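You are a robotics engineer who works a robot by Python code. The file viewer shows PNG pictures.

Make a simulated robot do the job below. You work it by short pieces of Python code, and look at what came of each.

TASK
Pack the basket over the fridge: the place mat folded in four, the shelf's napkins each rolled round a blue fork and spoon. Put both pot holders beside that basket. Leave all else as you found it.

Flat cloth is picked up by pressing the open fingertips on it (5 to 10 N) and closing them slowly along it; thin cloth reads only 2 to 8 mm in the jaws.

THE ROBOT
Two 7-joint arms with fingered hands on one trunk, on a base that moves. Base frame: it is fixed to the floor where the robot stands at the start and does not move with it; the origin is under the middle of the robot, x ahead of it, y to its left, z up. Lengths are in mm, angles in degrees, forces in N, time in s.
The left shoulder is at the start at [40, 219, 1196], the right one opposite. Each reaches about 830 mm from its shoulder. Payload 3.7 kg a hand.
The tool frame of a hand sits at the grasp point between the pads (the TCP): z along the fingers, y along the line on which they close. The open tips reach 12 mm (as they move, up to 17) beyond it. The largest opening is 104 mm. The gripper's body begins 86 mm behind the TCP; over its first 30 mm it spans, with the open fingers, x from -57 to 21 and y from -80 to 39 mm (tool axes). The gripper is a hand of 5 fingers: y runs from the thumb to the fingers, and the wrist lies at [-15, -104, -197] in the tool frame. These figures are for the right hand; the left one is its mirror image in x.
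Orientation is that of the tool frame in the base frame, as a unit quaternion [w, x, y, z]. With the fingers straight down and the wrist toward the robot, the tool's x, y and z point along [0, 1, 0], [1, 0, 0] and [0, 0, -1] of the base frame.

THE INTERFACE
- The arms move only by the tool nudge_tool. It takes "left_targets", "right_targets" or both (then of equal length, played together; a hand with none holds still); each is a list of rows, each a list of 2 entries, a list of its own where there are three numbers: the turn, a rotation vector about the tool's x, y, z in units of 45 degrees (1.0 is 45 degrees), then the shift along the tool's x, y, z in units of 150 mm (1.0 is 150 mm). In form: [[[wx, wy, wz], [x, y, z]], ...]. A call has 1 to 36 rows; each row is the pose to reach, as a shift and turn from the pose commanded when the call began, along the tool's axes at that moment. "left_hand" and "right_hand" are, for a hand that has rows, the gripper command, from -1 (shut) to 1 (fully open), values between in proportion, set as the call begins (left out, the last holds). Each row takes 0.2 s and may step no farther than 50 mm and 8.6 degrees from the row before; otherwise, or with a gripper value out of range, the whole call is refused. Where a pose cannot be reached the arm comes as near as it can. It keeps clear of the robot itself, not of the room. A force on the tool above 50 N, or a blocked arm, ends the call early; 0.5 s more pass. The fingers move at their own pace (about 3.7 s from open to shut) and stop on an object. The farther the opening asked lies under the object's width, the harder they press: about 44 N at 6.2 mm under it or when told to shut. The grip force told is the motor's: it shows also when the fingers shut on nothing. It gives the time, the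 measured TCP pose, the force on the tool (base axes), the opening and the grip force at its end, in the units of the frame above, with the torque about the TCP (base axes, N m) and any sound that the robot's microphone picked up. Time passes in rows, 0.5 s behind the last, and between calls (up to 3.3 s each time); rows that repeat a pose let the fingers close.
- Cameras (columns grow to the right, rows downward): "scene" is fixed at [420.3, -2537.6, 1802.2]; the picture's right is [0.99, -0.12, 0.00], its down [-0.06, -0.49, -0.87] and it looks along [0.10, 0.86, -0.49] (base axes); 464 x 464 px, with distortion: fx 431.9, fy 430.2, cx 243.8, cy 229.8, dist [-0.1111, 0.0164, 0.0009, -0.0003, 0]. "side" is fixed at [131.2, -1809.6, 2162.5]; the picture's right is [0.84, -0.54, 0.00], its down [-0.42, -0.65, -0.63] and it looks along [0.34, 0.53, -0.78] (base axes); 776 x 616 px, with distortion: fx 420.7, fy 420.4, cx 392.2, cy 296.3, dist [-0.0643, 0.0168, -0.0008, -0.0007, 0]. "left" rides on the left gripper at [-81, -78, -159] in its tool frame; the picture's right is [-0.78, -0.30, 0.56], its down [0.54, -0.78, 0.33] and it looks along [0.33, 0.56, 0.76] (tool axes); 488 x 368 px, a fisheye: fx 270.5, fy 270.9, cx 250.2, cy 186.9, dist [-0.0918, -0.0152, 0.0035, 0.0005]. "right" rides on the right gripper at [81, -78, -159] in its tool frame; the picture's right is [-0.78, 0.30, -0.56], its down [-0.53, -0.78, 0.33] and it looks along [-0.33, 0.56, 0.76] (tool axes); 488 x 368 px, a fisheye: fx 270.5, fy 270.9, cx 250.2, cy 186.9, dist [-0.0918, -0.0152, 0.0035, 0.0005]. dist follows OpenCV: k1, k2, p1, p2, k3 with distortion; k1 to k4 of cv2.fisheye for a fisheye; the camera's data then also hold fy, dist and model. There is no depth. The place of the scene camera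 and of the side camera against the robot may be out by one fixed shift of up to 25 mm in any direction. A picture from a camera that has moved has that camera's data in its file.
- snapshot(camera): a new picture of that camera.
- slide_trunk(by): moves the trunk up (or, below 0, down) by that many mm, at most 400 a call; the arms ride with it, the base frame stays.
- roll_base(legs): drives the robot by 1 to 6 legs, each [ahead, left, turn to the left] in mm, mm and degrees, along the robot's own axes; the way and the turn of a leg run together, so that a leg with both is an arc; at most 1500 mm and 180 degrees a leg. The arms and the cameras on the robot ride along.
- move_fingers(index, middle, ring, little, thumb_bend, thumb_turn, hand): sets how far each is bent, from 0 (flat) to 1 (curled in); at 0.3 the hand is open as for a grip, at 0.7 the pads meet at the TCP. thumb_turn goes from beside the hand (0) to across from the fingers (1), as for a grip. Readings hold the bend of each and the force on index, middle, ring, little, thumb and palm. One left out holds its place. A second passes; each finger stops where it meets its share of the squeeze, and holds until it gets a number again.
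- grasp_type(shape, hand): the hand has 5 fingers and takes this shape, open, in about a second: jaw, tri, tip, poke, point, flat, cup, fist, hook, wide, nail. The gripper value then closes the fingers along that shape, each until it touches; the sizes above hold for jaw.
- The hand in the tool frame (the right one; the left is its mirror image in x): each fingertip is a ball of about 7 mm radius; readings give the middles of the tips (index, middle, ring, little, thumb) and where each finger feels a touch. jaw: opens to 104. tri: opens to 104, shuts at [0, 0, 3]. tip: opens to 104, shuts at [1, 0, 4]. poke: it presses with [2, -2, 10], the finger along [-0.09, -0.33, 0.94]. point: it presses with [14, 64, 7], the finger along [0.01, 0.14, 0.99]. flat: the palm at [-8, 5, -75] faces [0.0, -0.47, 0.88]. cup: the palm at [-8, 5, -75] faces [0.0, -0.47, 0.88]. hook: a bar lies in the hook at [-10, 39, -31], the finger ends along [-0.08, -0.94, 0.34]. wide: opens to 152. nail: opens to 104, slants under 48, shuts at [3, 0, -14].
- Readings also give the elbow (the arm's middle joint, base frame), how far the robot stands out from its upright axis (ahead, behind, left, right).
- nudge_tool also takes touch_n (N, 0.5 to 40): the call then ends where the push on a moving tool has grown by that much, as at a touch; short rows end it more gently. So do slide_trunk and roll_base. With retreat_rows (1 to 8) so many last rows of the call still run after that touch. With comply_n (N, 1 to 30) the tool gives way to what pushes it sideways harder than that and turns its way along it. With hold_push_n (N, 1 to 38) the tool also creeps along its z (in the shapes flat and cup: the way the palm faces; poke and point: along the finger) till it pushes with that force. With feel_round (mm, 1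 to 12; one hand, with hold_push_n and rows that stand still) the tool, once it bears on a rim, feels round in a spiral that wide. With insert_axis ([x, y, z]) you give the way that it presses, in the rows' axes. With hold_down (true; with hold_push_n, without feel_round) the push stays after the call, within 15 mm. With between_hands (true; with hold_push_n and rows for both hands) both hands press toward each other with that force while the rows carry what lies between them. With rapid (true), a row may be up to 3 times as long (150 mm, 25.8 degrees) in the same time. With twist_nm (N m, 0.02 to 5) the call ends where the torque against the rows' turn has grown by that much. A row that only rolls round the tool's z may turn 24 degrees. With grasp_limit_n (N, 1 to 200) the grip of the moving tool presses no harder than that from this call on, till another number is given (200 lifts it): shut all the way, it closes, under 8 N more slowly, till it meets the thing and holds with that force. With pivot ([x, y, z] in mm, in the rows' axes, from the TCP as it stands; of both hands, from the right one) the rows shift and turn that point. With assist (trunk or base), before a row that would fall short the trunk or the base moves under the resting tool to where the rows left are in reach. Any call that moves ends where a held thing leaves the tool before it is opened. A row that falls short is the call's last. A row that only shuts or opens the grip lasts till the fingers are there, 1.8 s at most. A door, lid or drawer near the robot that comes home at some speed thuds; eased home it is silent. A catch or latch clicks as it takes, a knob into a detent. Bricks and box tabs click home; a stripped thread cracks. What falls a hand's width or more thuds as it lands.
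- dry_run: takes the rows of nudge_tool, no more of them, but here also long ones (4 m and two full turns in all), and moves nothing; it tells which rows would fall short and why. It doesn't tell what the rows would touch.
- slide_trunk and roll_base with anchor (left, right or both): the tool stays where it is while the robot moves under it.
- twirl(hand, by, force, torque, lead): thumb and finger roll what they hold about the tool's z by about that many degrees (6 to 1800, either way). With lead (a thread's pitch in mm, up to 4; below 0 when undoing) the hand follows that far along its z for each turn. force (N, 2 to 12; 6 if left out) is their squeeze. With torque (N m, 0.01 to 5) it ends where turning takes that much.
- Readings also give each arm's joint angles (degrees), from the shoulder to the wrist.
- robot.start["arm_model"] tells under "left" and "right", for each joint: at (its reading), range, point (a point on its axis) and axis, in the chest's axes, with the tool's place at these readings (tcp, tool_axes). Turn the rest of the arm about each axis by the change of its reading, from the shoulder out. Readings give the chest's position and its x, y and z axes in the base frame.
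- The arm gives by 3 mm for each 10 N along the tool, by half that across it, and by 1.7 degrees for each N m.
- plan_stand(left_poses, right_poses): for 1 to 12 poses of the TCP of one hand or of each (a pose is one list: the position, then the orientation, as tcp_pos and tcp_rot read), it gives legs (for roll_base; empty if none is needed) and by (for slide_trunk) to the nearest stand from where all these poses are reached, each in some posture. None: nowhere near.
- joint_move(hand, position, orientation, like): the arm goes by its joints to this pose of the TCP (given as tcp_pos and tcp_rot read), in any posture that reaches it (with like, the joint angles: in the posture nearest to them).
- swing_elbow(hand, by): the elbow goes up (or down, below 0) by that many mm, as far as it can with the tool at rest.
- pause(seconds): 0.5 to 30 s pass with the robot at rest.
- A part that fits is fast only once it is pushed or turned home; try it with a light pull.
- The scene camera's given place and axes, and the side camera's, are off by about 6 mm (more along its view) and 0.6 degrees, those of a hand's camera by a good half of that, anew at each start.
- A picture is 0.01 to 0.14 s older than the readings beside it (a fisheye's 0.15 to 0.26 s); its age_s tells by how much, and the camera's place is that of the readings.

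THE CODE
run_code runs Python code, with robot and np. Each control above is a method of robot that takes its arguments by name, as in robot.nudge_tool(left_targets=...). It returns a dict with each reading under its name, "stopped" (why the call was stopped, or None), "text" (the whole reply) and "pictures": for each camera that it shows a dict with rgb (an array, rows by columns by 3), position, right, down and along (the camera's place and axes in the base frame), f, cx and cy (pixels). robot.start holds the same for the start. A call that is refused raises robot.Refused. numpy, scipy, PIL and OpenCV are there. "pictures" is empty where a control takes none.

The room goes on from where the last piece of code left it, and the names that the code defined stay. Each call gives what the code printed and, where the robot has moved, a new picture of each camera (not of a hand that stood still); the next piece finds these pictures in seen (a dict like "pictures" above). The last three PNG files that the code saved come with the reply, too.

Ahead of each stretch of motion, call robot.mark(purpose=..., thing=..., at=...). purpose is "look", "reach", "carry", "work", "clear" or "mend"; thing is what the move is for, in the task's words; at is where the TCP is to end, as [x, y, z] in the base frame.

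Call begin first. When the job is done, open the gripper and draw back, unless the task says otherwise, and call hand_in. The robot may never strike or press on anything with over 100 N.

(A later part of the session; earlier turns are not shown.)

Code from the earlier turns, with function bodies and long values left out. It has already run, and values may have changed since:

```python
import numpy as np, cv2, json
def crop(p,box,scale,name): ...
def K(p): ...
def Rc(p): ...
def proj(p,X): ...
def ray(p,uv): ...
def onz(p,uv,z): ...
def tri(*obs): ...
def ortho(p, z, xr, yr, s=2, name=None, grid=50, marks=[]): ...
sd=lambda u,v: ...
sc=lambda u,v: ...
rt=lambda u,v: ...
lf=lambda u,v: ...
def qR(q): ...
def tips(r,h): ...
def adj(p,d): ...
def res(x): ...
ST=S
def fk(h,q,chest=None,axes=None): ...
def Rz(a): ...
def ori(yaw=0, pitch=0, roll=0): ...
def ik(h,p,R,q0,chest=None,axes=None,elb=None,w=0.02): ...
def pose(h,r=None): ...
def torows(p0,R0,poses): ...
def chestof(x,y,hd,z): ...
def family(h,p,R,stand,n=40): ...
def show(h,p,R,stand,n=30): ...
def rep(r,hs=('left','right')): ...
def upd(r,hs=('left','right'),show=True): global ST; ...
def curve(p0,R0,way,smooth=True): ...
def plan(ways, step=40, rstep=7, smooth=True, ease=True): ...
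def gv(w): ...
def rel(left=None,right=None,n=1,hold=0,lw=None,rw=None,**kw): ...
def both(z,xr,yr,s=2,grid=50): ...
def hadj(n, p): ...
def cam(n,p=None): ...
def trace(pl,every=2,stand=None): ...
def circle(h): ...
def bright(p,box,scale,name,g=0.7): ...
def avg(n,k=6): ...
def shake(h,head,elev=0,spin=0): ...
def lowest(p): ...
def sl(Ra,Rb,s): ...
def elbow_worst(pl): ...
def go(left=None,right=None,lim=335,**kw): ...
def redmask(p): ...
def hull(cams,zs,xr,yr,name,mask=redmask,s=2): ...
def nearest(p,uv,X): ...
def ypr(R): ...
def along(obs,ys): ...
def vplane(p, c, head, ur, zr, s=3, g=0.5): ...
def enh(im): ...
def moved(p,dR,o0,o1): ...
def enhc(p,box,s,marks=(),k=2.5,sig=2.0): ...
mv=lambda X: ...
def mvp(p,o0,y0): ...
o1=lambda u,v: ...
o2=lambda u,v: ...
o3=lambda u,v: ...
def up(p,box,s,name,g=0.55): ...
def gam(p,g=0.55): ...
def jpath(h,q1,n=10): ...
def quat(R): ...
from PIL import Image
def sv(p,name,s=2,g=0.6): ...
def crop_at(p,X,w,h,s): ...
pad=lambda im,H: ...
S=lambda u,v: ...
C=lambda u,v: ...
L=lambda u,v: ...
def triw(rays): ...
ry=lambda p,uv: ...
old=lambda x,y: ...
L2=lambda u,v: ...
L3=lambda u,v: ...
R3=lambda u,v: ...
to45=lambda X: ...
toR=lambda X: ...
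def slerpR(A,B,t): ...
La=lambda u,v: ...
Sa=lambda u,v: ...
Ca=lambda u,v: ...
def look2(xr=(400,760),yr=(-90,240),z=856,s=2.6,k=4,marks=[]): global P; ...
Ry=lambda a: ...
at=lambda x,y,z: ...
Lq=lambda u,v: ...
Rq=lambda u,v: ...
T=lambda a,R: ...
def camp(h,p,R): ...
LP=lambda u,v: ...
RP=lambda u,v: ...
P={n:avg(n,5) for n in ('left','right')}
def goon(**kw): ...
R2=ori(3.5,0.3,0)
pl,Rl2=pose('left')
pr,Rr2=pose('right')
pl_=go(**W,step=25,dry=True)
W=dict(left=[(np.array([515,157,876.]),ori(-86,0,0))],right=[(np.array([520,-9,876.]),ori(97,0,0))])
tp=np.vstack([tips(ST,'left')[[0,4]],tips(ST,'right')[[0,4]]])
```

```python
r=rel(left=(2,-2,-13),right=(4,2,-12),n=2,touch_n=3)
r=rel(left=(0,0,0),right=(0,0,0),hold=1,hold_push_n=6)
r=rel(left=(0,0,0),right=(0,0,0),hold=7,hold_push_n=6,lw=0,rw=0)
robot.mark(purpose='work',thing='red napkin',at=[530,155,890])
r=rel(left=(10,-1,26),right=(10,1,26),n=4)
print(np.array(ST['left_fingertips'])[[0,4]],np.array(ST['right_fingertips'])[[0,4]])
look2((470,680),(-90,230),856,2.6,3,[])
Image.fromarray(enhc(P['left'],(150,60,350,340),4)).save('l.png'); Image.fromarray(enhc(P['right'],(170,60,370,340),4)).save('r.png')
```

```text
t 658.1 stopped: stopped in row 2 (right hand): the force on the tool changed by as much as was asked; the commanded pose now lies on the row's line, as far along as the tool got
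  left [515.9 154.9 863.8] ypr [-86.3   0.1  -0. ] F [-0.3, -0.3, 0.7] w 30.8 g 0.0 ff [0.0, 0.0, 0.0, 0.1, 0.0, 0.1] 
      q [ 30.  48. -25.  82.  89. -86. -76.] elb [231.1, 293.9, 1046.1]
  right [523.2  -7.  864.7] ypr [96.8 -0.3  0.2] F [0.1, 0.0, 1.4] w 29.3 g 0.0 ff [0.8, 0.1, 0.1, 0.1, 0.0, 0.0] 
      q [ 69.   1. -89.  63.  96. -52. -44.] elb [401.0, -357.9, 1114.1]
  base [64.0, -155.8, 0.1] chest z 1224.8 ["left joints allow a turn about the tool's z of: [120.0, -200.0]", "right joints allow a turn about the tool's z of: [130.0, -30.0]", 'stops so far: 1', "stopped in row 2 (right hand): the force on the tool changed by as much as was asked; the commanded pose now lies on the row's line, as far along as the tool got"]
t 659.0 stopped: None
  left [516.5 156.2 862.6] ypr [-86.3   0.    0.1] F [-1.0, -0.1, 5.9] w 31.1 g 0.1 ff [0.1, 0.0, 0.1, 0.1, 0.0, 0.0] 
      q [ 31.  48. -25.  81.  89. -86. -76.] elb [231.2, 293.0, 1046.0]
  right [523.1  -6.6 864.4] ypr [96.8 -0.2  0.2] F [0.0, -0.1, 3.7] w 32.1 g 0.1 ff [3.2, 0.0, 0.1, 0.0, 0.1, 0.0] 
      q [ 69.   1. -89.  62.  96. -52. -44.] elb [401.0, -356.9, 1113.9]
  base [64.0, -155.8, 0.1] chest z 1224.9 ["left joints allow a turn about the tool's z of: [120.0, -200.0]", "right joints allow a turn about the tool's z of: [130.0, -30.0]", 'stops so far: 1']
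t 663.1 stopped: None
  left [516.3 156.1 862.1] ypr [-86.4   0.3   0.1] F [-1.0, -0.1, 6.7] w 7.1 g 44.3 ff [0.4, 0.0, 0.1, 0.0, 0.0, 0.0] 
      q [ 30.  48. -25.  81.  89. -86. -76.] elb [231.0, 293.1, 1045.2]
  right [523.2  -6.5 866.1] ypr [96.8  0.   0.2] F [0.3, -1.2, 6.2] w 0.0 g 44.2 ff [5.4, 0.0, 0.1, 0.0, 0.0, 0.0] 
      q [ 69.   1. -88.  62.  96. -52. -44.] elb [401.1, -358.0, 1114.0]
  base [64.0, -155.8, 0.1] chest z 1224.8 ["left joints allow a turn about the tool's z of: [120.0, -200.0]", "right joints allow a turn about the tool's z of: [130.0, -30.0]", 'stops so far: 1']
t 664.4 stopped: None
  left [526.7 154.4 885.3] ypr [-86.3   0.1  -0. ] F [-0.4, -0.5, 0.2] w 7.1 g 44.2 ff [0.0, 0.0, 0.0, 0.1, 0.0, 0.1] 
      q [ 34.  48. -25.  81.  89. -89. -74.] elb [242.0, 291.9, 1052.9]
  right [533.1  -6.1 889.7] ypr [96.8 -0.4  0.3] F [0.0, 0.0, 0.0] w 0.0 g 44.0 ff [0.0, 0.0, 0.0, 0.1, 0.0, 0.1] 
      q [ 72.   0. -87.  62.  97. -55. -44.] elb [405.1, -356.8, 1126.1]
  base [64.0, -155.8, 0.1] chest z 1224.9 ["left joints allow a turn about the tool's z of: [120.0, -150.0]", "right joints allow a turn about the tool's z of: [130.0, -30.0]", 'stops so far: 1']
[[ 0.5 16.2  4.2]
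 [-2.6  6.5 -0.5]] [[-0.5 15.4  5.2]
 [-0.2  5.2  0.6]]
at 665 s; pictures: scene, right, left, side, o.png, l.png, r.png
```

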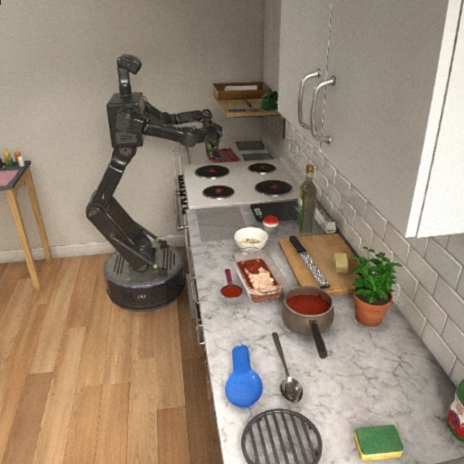

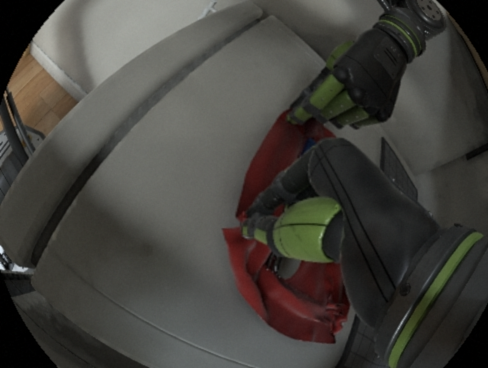

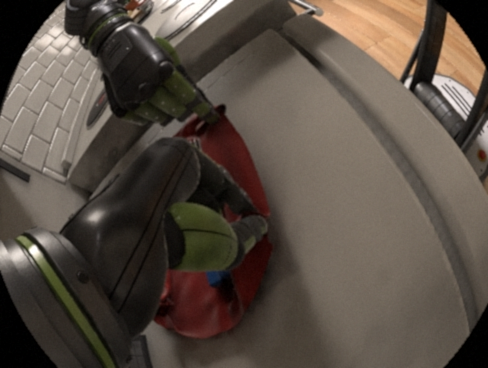

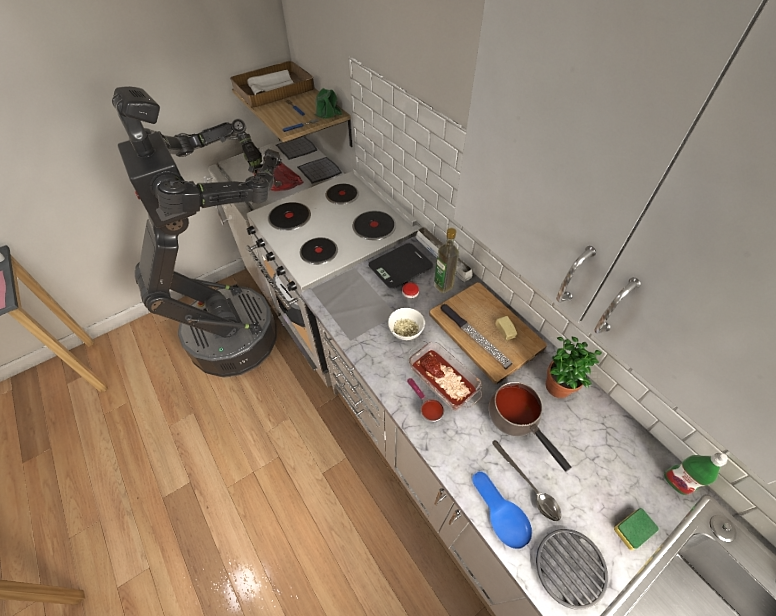

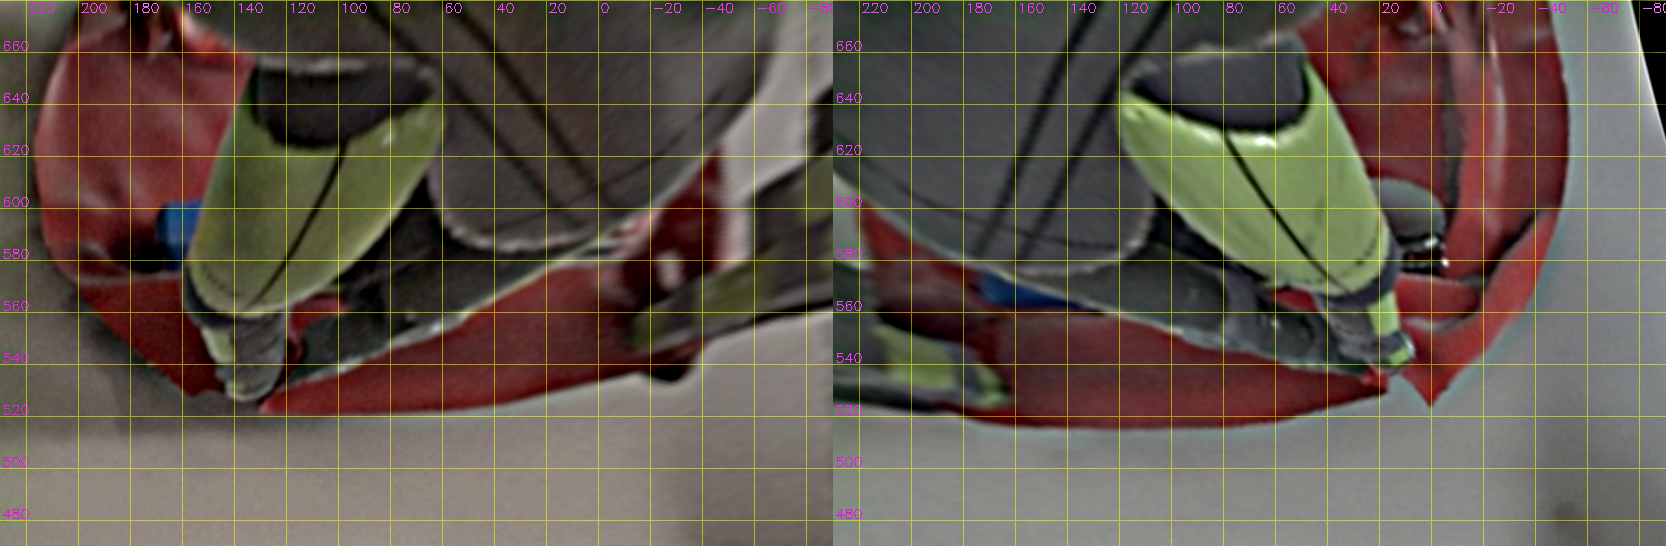

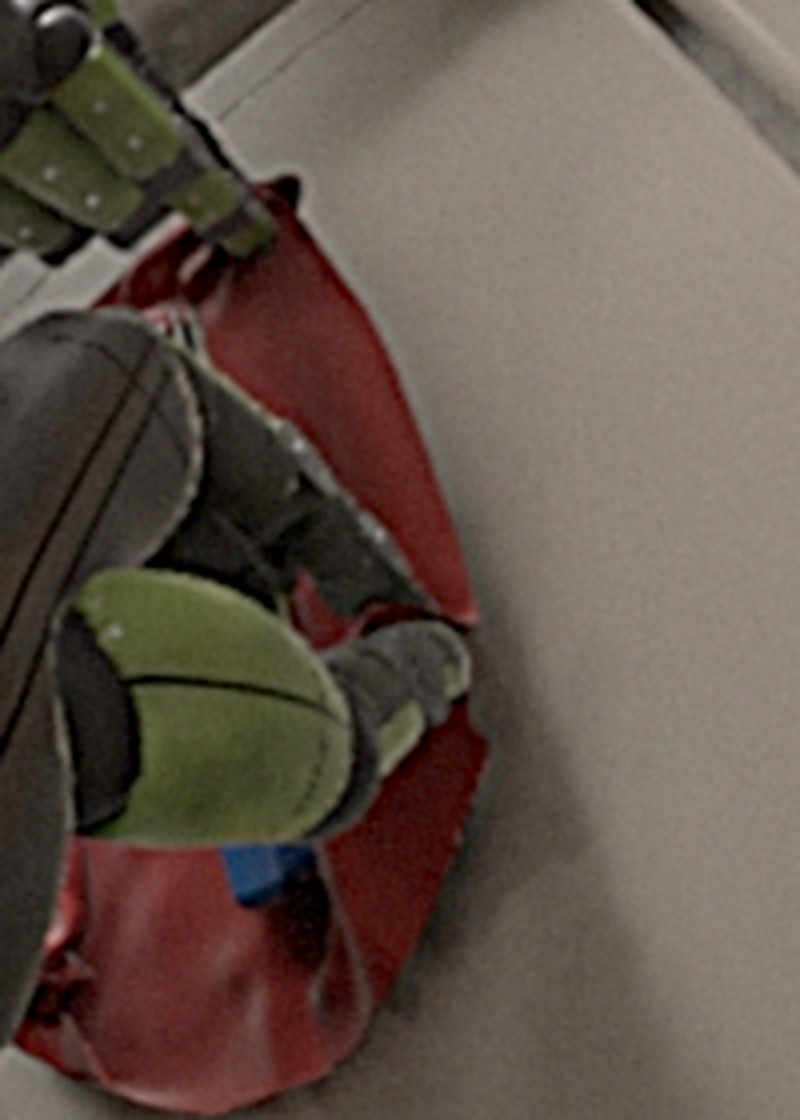

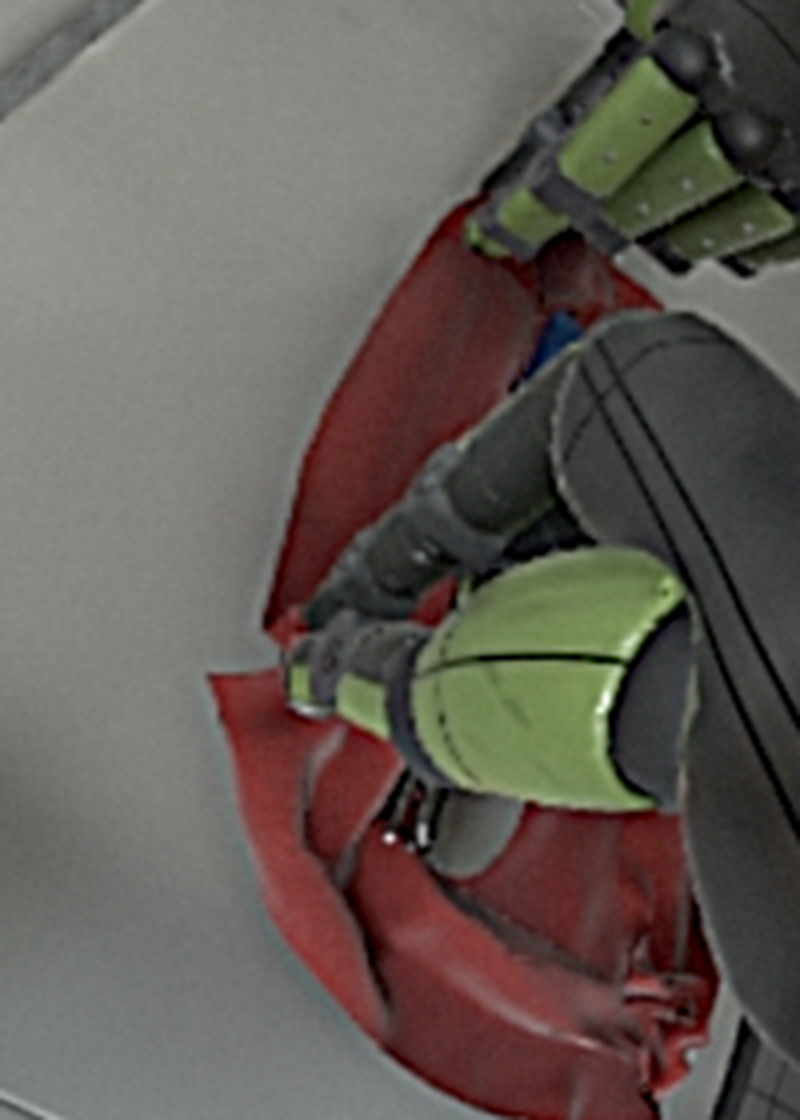

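```python
robot.mark(purpose='work',thing='red napkin',at=[608,156,876])
W=dict(left=[(np.array([550,155,897.]),ori(-83,0,0)),(np.array([582,156,894.]),ori(-78,0,0)),(np.array([607,157,878.]),ori(-74,0,0))],
       right=[(np.array([557,-5,901.]),ori(93,0,0)),(np.array([591,-4,897.]),ori(86,0,0)),(np.array([618,-3,879.]),ori(80,0,0))])
go(**W,step=10,dry=True)
r=go(**W,step=10)
look2((500,730),(-90,230),862,2.6,3,[])
Image.fromarray(enhc(P['left'],(170,50,370,330),4)).save('l.png'); Image.fromarray(enhc(P['right'],(140,50,340,330),4)).save('r.png')
```

```text
11 rows: every row is in reach
t 667.6 stopped: None
  left [606.9 157.7 877.6] ypr [-74.1  -0.1   0.2] F [-0.4, -0.7, 0.8] w 7.8 g 43.6 ff [0.0, 0.1, 0.0, 0.0, 0.1, 0.0] 
      q [ 45.  39. -28.  62.  82. -84. -72.] elb [295.9, 254.9, 1059.0]
  right [618.4  -2.4 878.2] ypr [80.2  0.2  0. ] F [0.0, 0.3, 0.1] w 0.0 g 44.2 ff [0.0, 0.0, 0.1, 0.0, 0.0, 0.1] 
      q [ 71.  -9. -83.  37.  96. -52. -45.] elb [398.0, -306.0, 1127.8]
  base [64.0, -155.8, 0.1] chest z 1224.9 ["left joints allow a turn about the tool's z of: [40.0, -230.0]", "right joints allow a turn about the tool's z of: [100.0, -10.0]", 'stops so far: 1']
at 668 s; pictures: scene, right, left, side, o.png, l.png, r.png
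```

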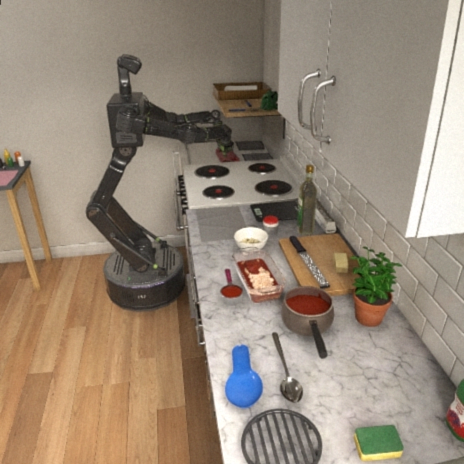

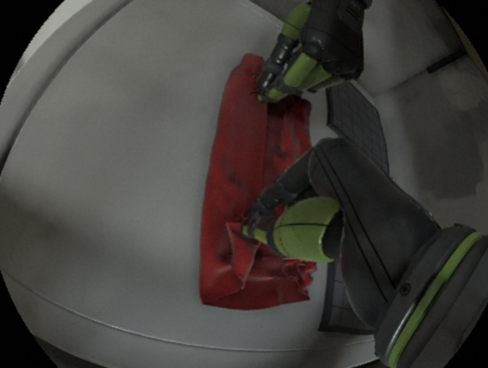

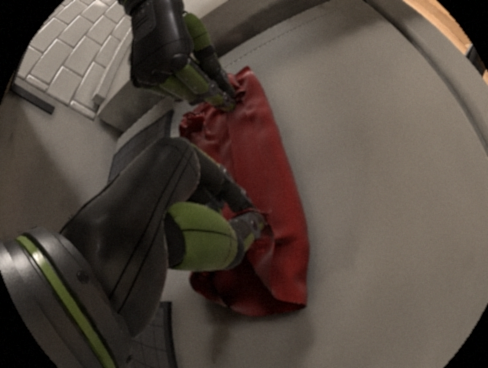

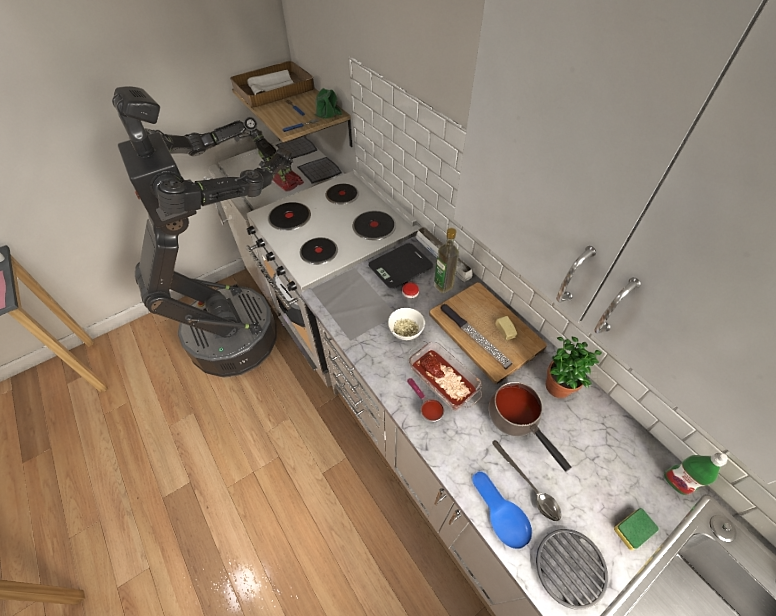

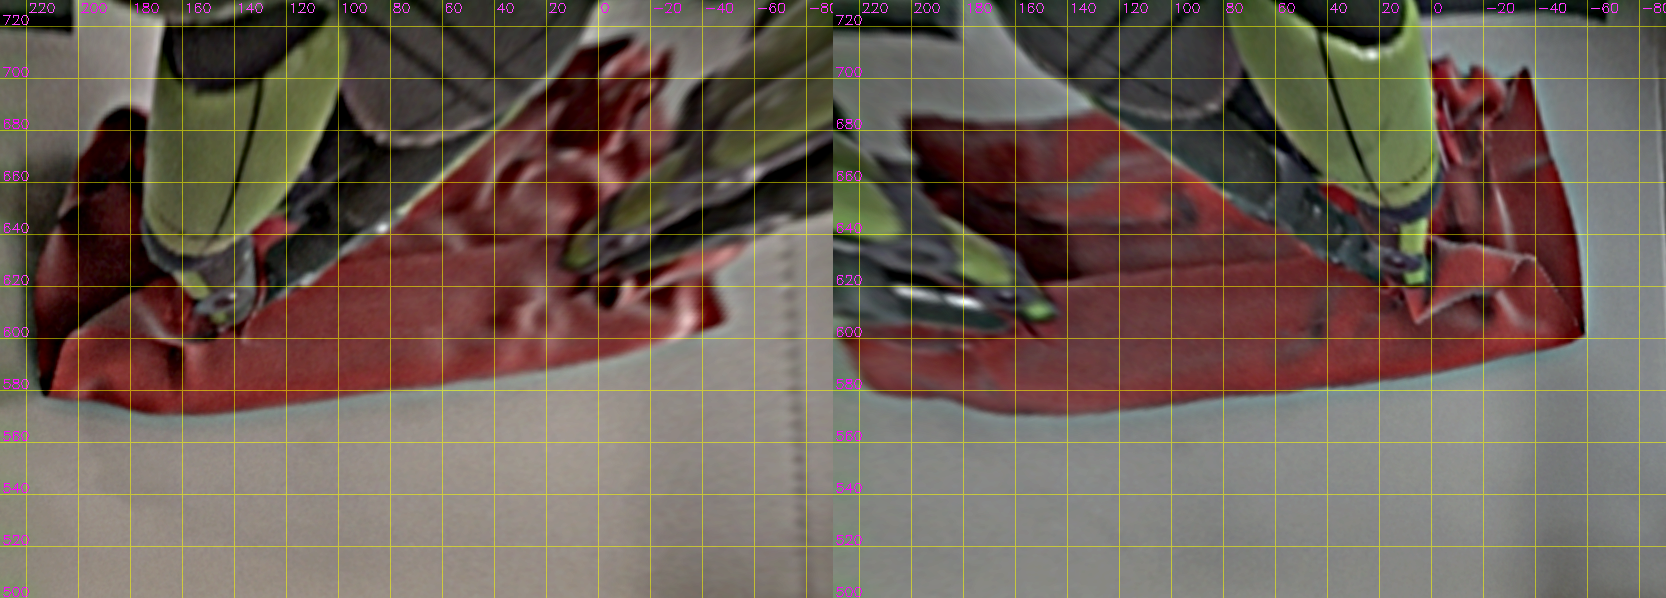

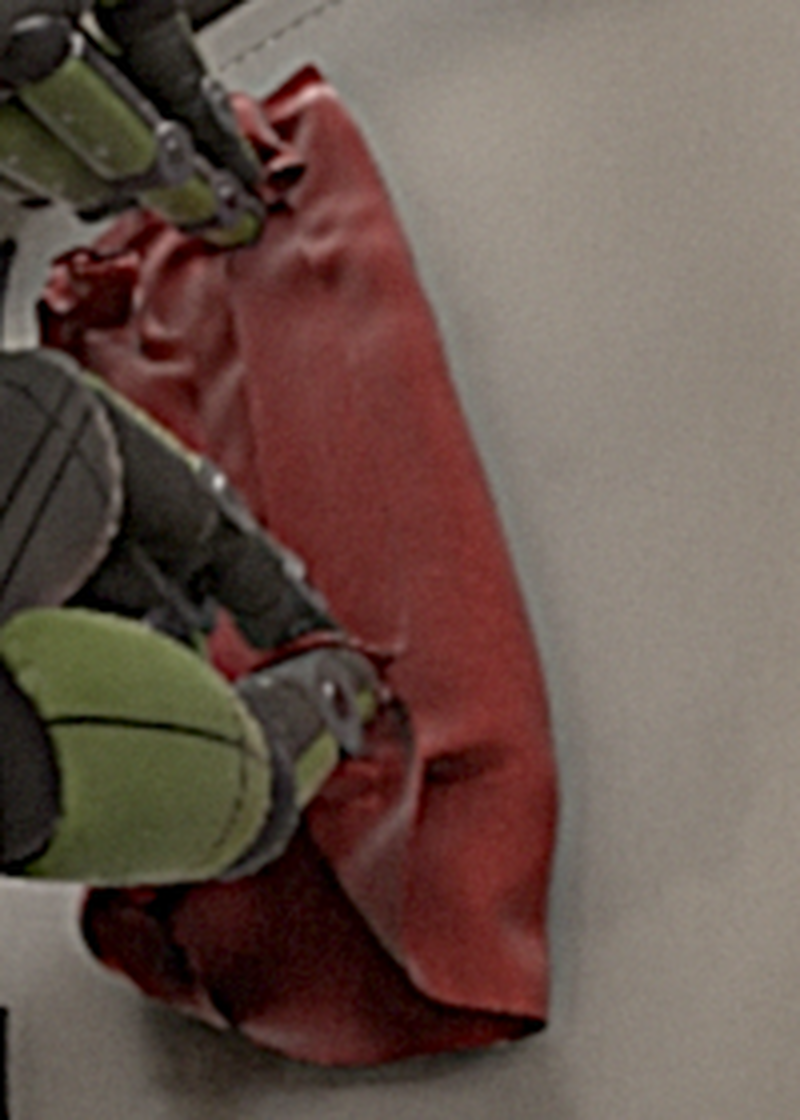

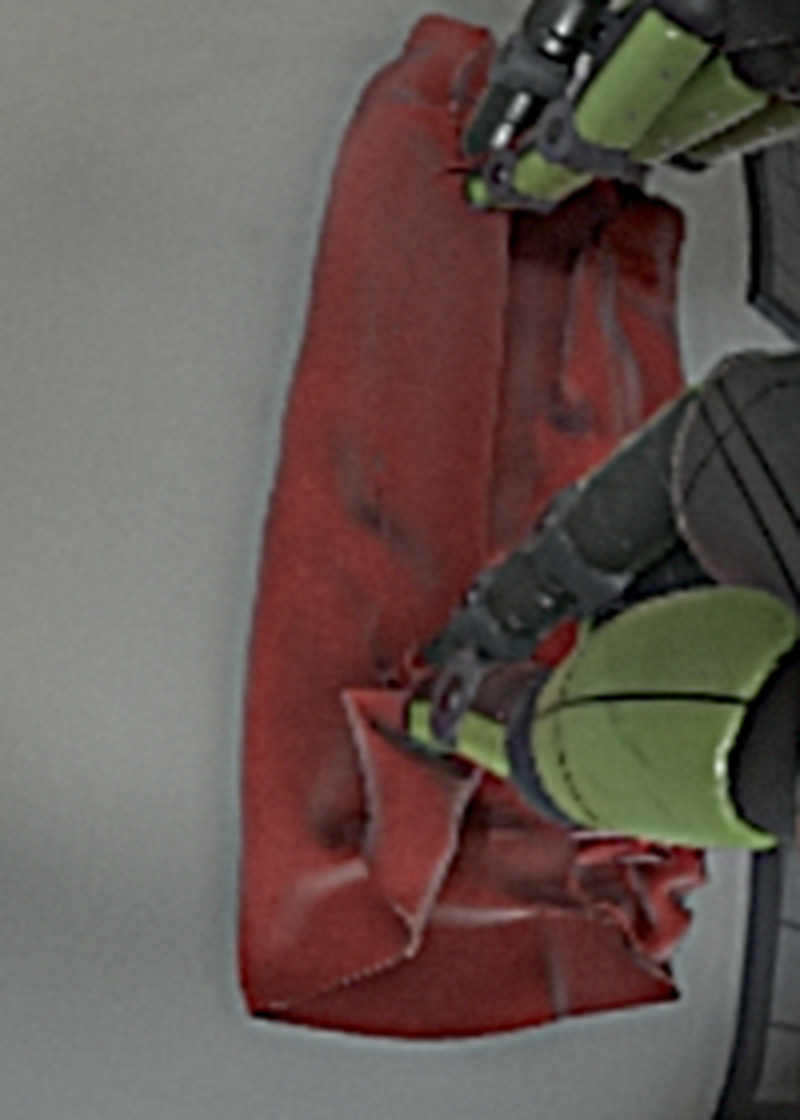

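```python
robot.mark(purpose='clear',thing='red napkin',at=[620,158,900])
r=rel(left=(3,0,-2),right=(3,0,-2),n=1,hold=2,lw=22,rw=22)
pl,Rl2=pose('left'); pr,Rr2=pose('right')
robot.mark(purpose='reach',thing='red napkin',at=[668,166,903])
W=dict(left=[(pl+[12,0,12],Rl2),(np.array([640,163,902.]),ori(-69,1,0)),(np.array([666,166,905.]),T(4,ori(-64,2,0)))],
       right=[(pr+[12,0,12],T(3,Rr2)),(np.array([656,-4,903.]),T(8,ori(70,1,0))),(np.array([682,-4,905.]),T(12,ori(62,2,0)))])
r=go(**W,step=16)
r=upd(robot.grasp_type(shape='jaw',hand='left'),('left',),show=False)
r=upd(robot.grasp_type(shape='jaw',hand='right'),('left','right'),show=False)
P={n:avg(n,6) for n in ('left','right')}
Image.fromarray(enhc(P['left'],(200,50,400,320),4)).save('l.png'); Image.fromarray(enhc(P['right'],(110,30,310,300),4)).save('r.png')
Image.fromarray(np.vstack([enh(ortho(gam(P[n],0.7),862,(550,735),(-70,230),3.2,grid=20)) for n in ('left','right')])).save('o.png')
```

```text
t 669.6 stopped: None
  left [609.2 156.5 875.7] ypr [-74.1  -0.1   0.2] F [-0.1, -0.3, 0.5] w 23.0 g 0.1 ff [0.0, 0.0, 0.1, 0.1, 0.0, 0.0] 
      q [ 45.  38. -28.  62.  81. -84. -72.] elb [298.1, 253.0, 1058.8]
  right [621.   -3.1 876.8] ypr [80.1  0.2  0. ] F [-0.3, -0.2, 0.0] w 19.9 g 0.1 ff [0.1, 0.0, 0.1, 0.1, 0.0, 0.0] 
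      q [ 71. -10. -82.  35.  96. -52. -46.] elb [398.1, -302.1, 1128.0]
  base [64.0, -155.8, 0.1] chest z 1224.9 ["left joints allow a turn about the tool's z of: [40.0, -220.0]", "right joints allow a turn about the tool's z of: [100.0, 0.0]", 'stops so far: 1']
t 671.3 stopped: None
  left [666.4 166.8 904.8] ypr [-63.8   3.7   3.1] F [-0.2, -0.4, 0.2] w 23.0 g 0.2 ff [0.1, 0.1, 0.0, 0.0, 0.1, 0.1] 
      q [ 52.  35. -26.  52.  79. -79. -70.] elb [322.8, 238.8, 1077.0]
  right [682.6  -3.5 905.4] ypr [ 62.7   7.4 -10.6] F [0.0, -0.1, 0.1] w 20.9 g 0.1 ff [0.0, 0.0, 0.0, 0.1, 0.0, 0.1] 
      q [ 76.  -6. -93.  45.  80. -33. -13.] elb [408.2, -323.9, 1148.9]
  base [64.0, -155.8, 0.1] chest z 1225.2 ["left joints allow a turn about the tool's z of: [20.0, -190.0]", "right joints allow a turn about the tool's z of: [0.0, 0.0]", 'stops so far: 1']
at 674 s; pictures: scene, right, left, side, l.png, r.png, o.png
```

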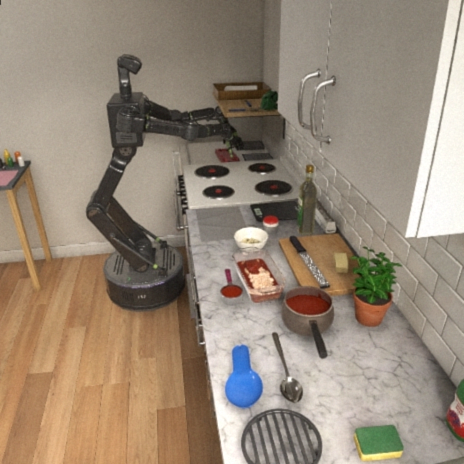

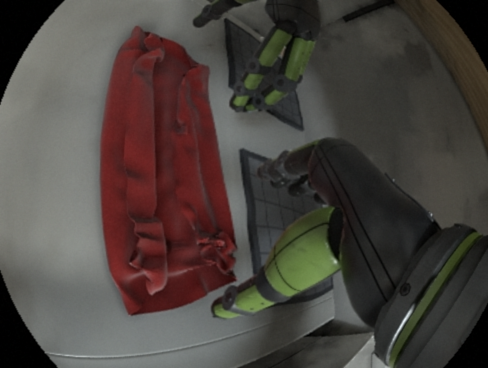

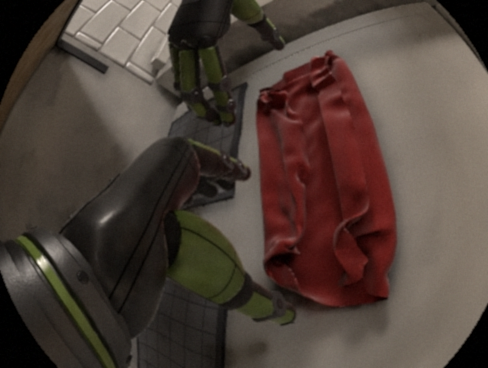

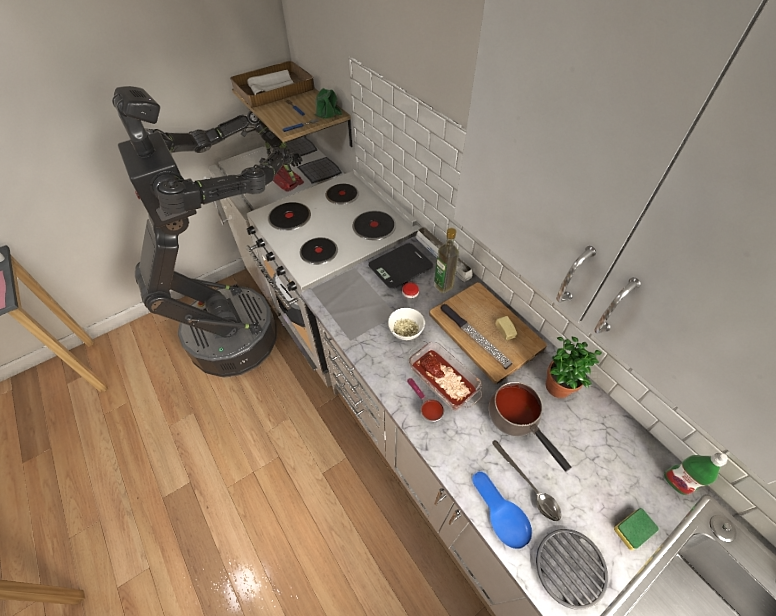

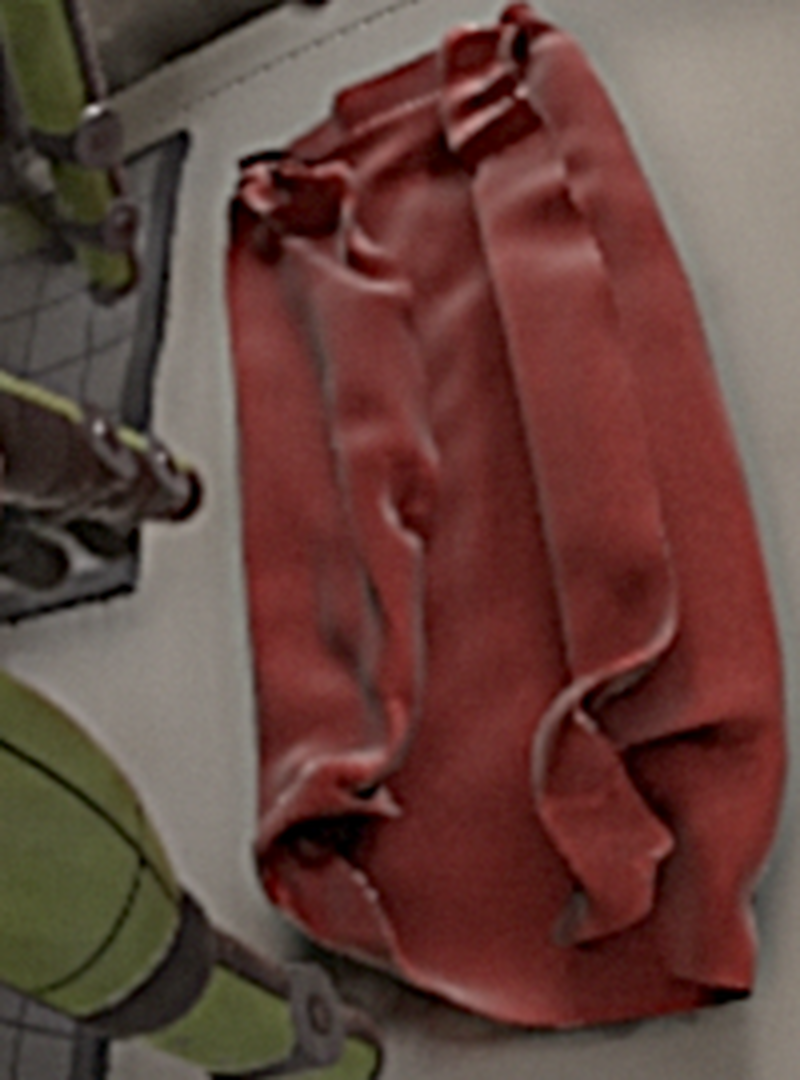

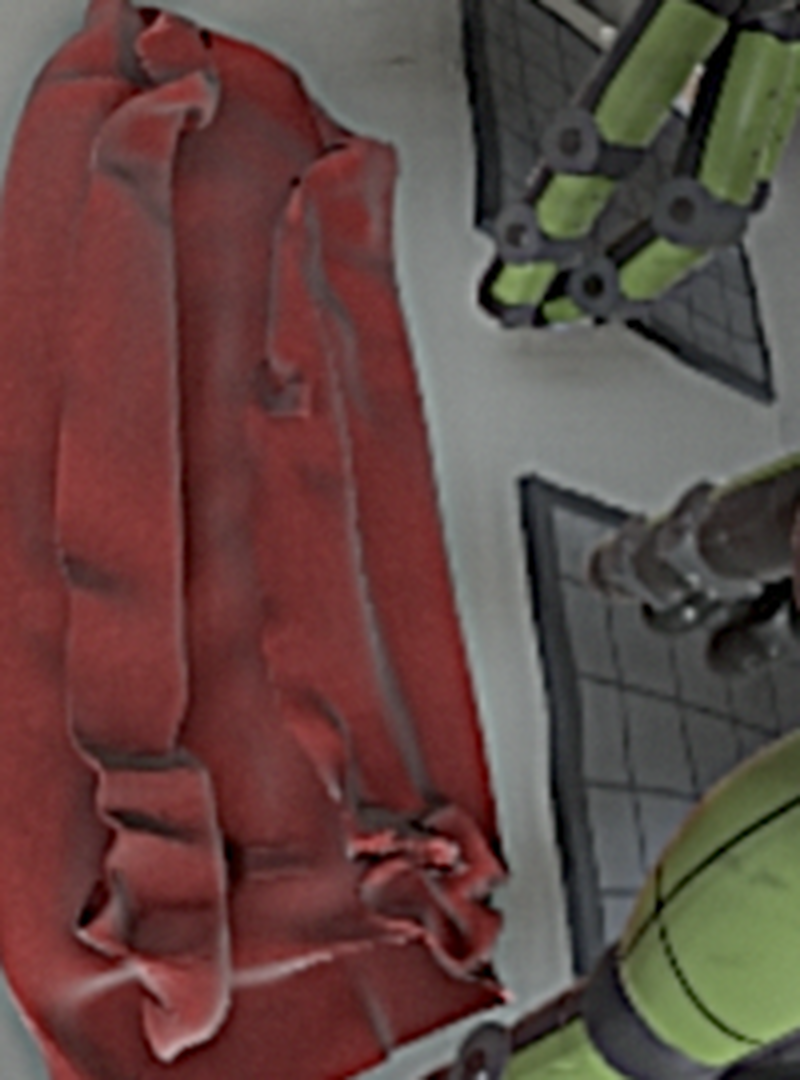

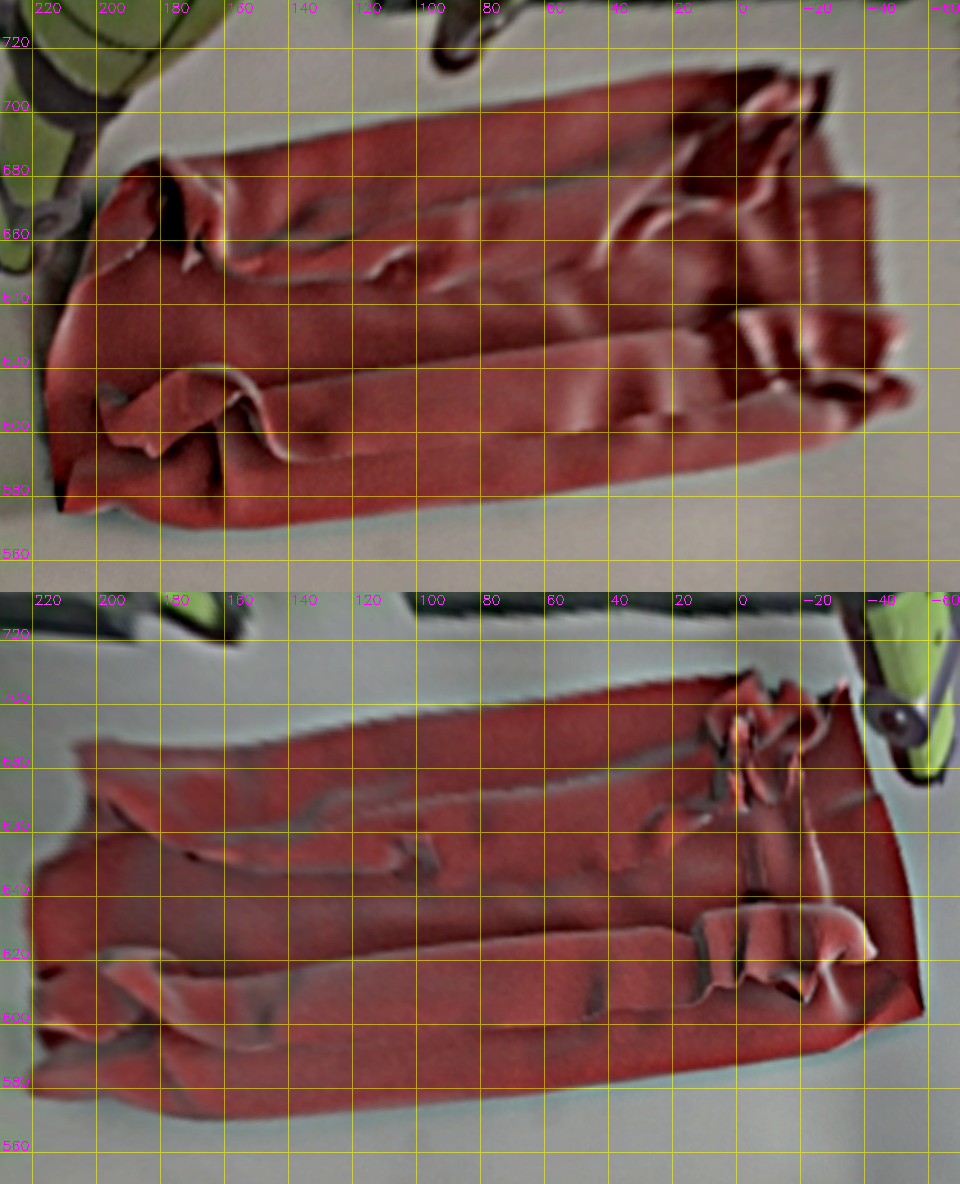

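```python
robot.mark(purpose='work',thing='red napkin',at=[638,128,868])
RL=T(14,ori(-78,0,0)); RR=T(14,ori(84,0,0))
W=dict(left=[(np.array([620,145,905.]),T(10,ori(-72,1,0))),(np.array([586,128,892.]),RL),(np.array([586,128,876.5]),RL)],
       right=[(np.array([635,0,905.]),T(14,ori(74,1,0))),(np.array([598,4,892.]),RR),(np.array([598,4,877.]),RR)])
r=go(**W,step=14,lw=45,rw=45)
print(tips(ST,'left').round(1),tips(ST,'right').round(1))
P={n:avg(n,4) for n in ('left','right')}
Image.fromarray(np.vstack([enh(ortho(gam(P[n],0.7),866,(550,700),(-70,230),3.2,grid=20)) for n in ('left','right')])).save('o.png')
```

```text
t 675.9 stopped: None
  left [586.1 127.8 875.5] ypr [-78.6   2.8  13.7] F [-0.2, -0.4, 0.8] w 45.1 g 0.0 ff [0.1, 0.0, 0.0, 0.1, 0.1, 0.1] 
      q [ 31.  43. -23.  83.  81. -73. -73.] elb [240.9, 275.9, 1031.9]
  right [597.2   3.3 876.8] ypr [ 84.2   1.8 -14.1] F [0.1, 0.1, 0.4] w 44.2 g 0.1 ff [0.0, 0.0, 0.1, 0.0, 0.0, 0.0] 
      q [ 74.  -0. -96.  62.  81. -36. -26.] elb [409.1, -352.9, 1138.1]
  base [64.0, -155.8, 0.1] chest z 1225.3 ["left joints allow a turn about the tool's z of: [130.0, -290.0]", "right joints allow a turn about the tool's z of: [0.0, -40.0]", 'stops so far: 1']
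[[587.5  97.8 871.5]
 [603.6 100.5 876.1]
 [619.3 103.  882.4]
 [629.8 105.  899.3]
 [580.7 157.1 871.1]] [[595.   33.1 872.7]
 [611.6  31.8 877. ]
 [627.7  31.2 884.1]
 [637.5  30.5 899. ]
 [594.8 -26.5 872.5]]
at 676 s; pictures: scene, right, left, side, o.png
```

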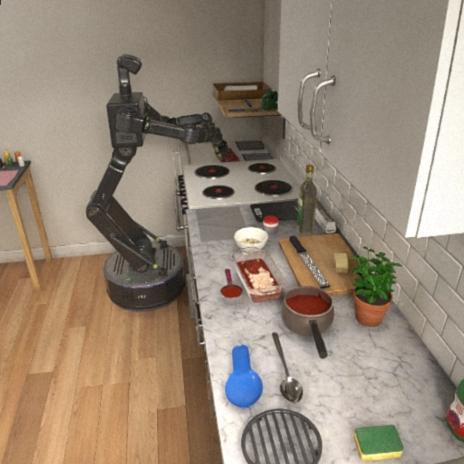

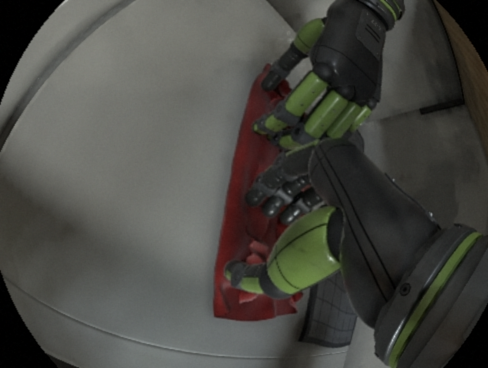

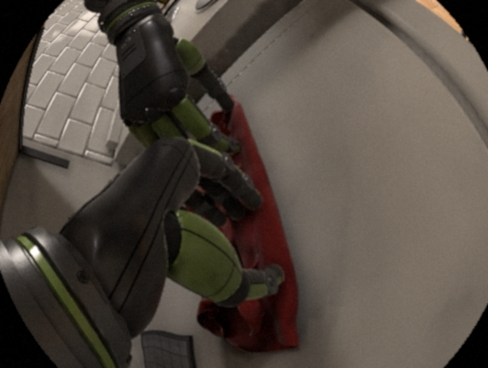

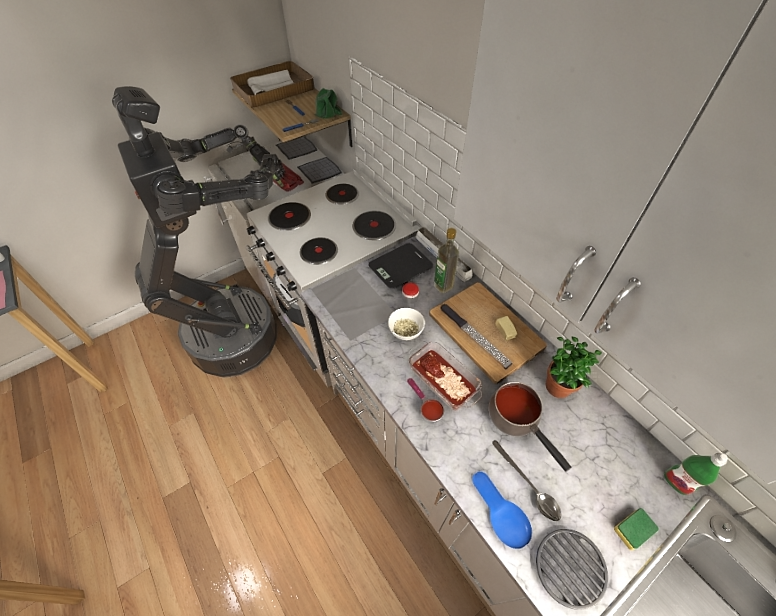

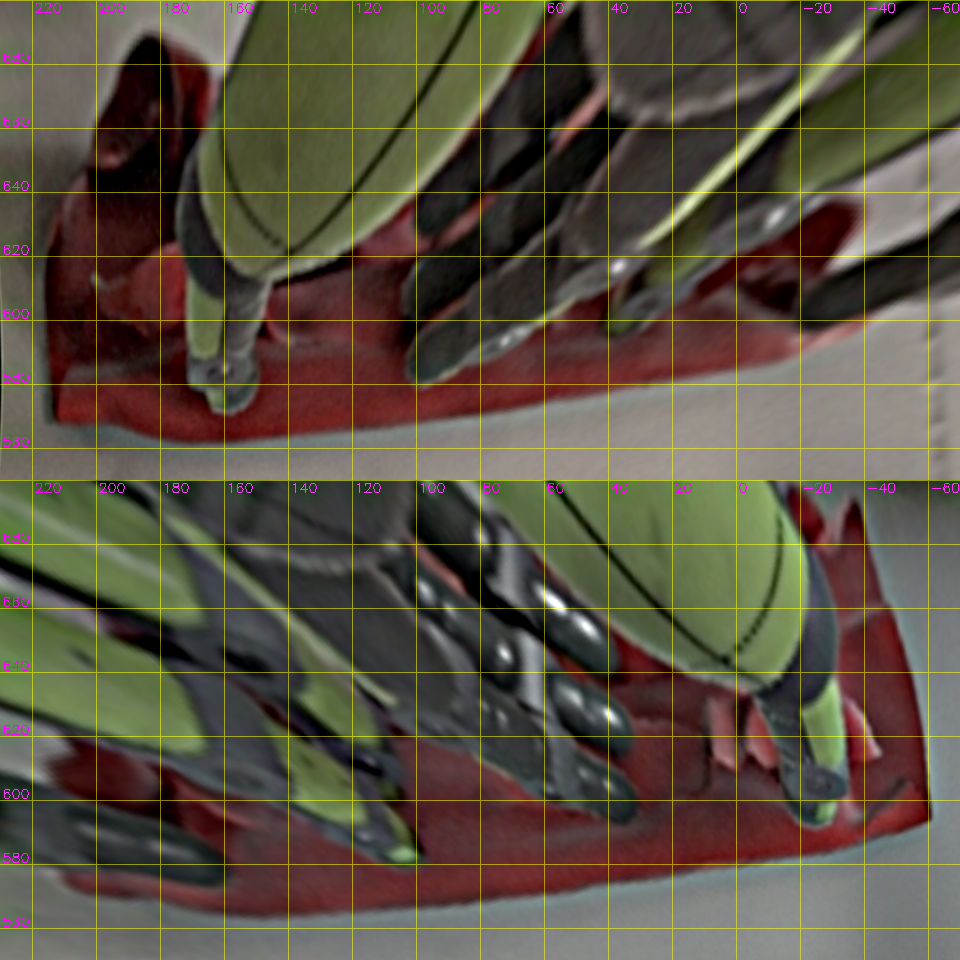

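```python
W=dict(left=[(np.array([592,128,875.]),RL),(np.array([620,129,874.5]),RL),(np.array([638,130,867.5]),RL),(np.array([646,140,900.]),T(10,ori(-74,0,0)))],
       right=[(np.array([603,4,874.5]),RR),(np.array([634,5,874.]),RR),(np.array([651,6,869.]),T(14,ori(80,0,0))),(np.array([660,2,900.]),T(14,ori(74,0,0)))])
r=go(**W,step=9,ease=False)
P={n:avg(n,6) for n in ('left','right')}
Image.fromarray(enhc(P['left'],(170,50,370,330),4)).save('l.png'); Image.fromarray(enhc(P['right'],(140,50,340,330),4)).save('r.png')
Image.fromarray(np.vstack([enh(ortho(gam(P[n],0.7),862,(550,735),(-70,230),3.2,grid=20)) for n in ('left','right')])).save('o.png')
```

```text
t 678.6 stopped: None
  left [646.2 139.6 901. ] ypr [-73.9   2.6   9.8] F [-0.4, -0.3, 0.3] w 45.8 g 0.0 ff [0.1, 0.1, 0.1, 0.0, 0.0, 0.1] 
      q [ 46.  37. -26.  65.  79. -78. -74.] elb [301.9, 247.0, 1057.9]
  right [660.9   2.4 899.3] ypr [ 74.6   3.3 -13.5] F [0.2, -0.1, -0.3] w 44.2 g 0.1 ff [0.0, 0.0, 0.0, 0.1, 0.0, 0.1] 
      q [ 75.  -6. -91.  46.  85. -38. -29.] elb [406.1, -320.0, 1145.0]
  base [64.0, -155.8, 0.1] chest z 1225.0 ["left joints allow a turn about the tool's z of: [50.0, -230.0]", "right joints allow a turn about the tool's z of: [0.0, -20.0]", 'stops so far: 1']
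at 679 s; pictures: scene, right, left, side, l.png, r.png, o.png
```

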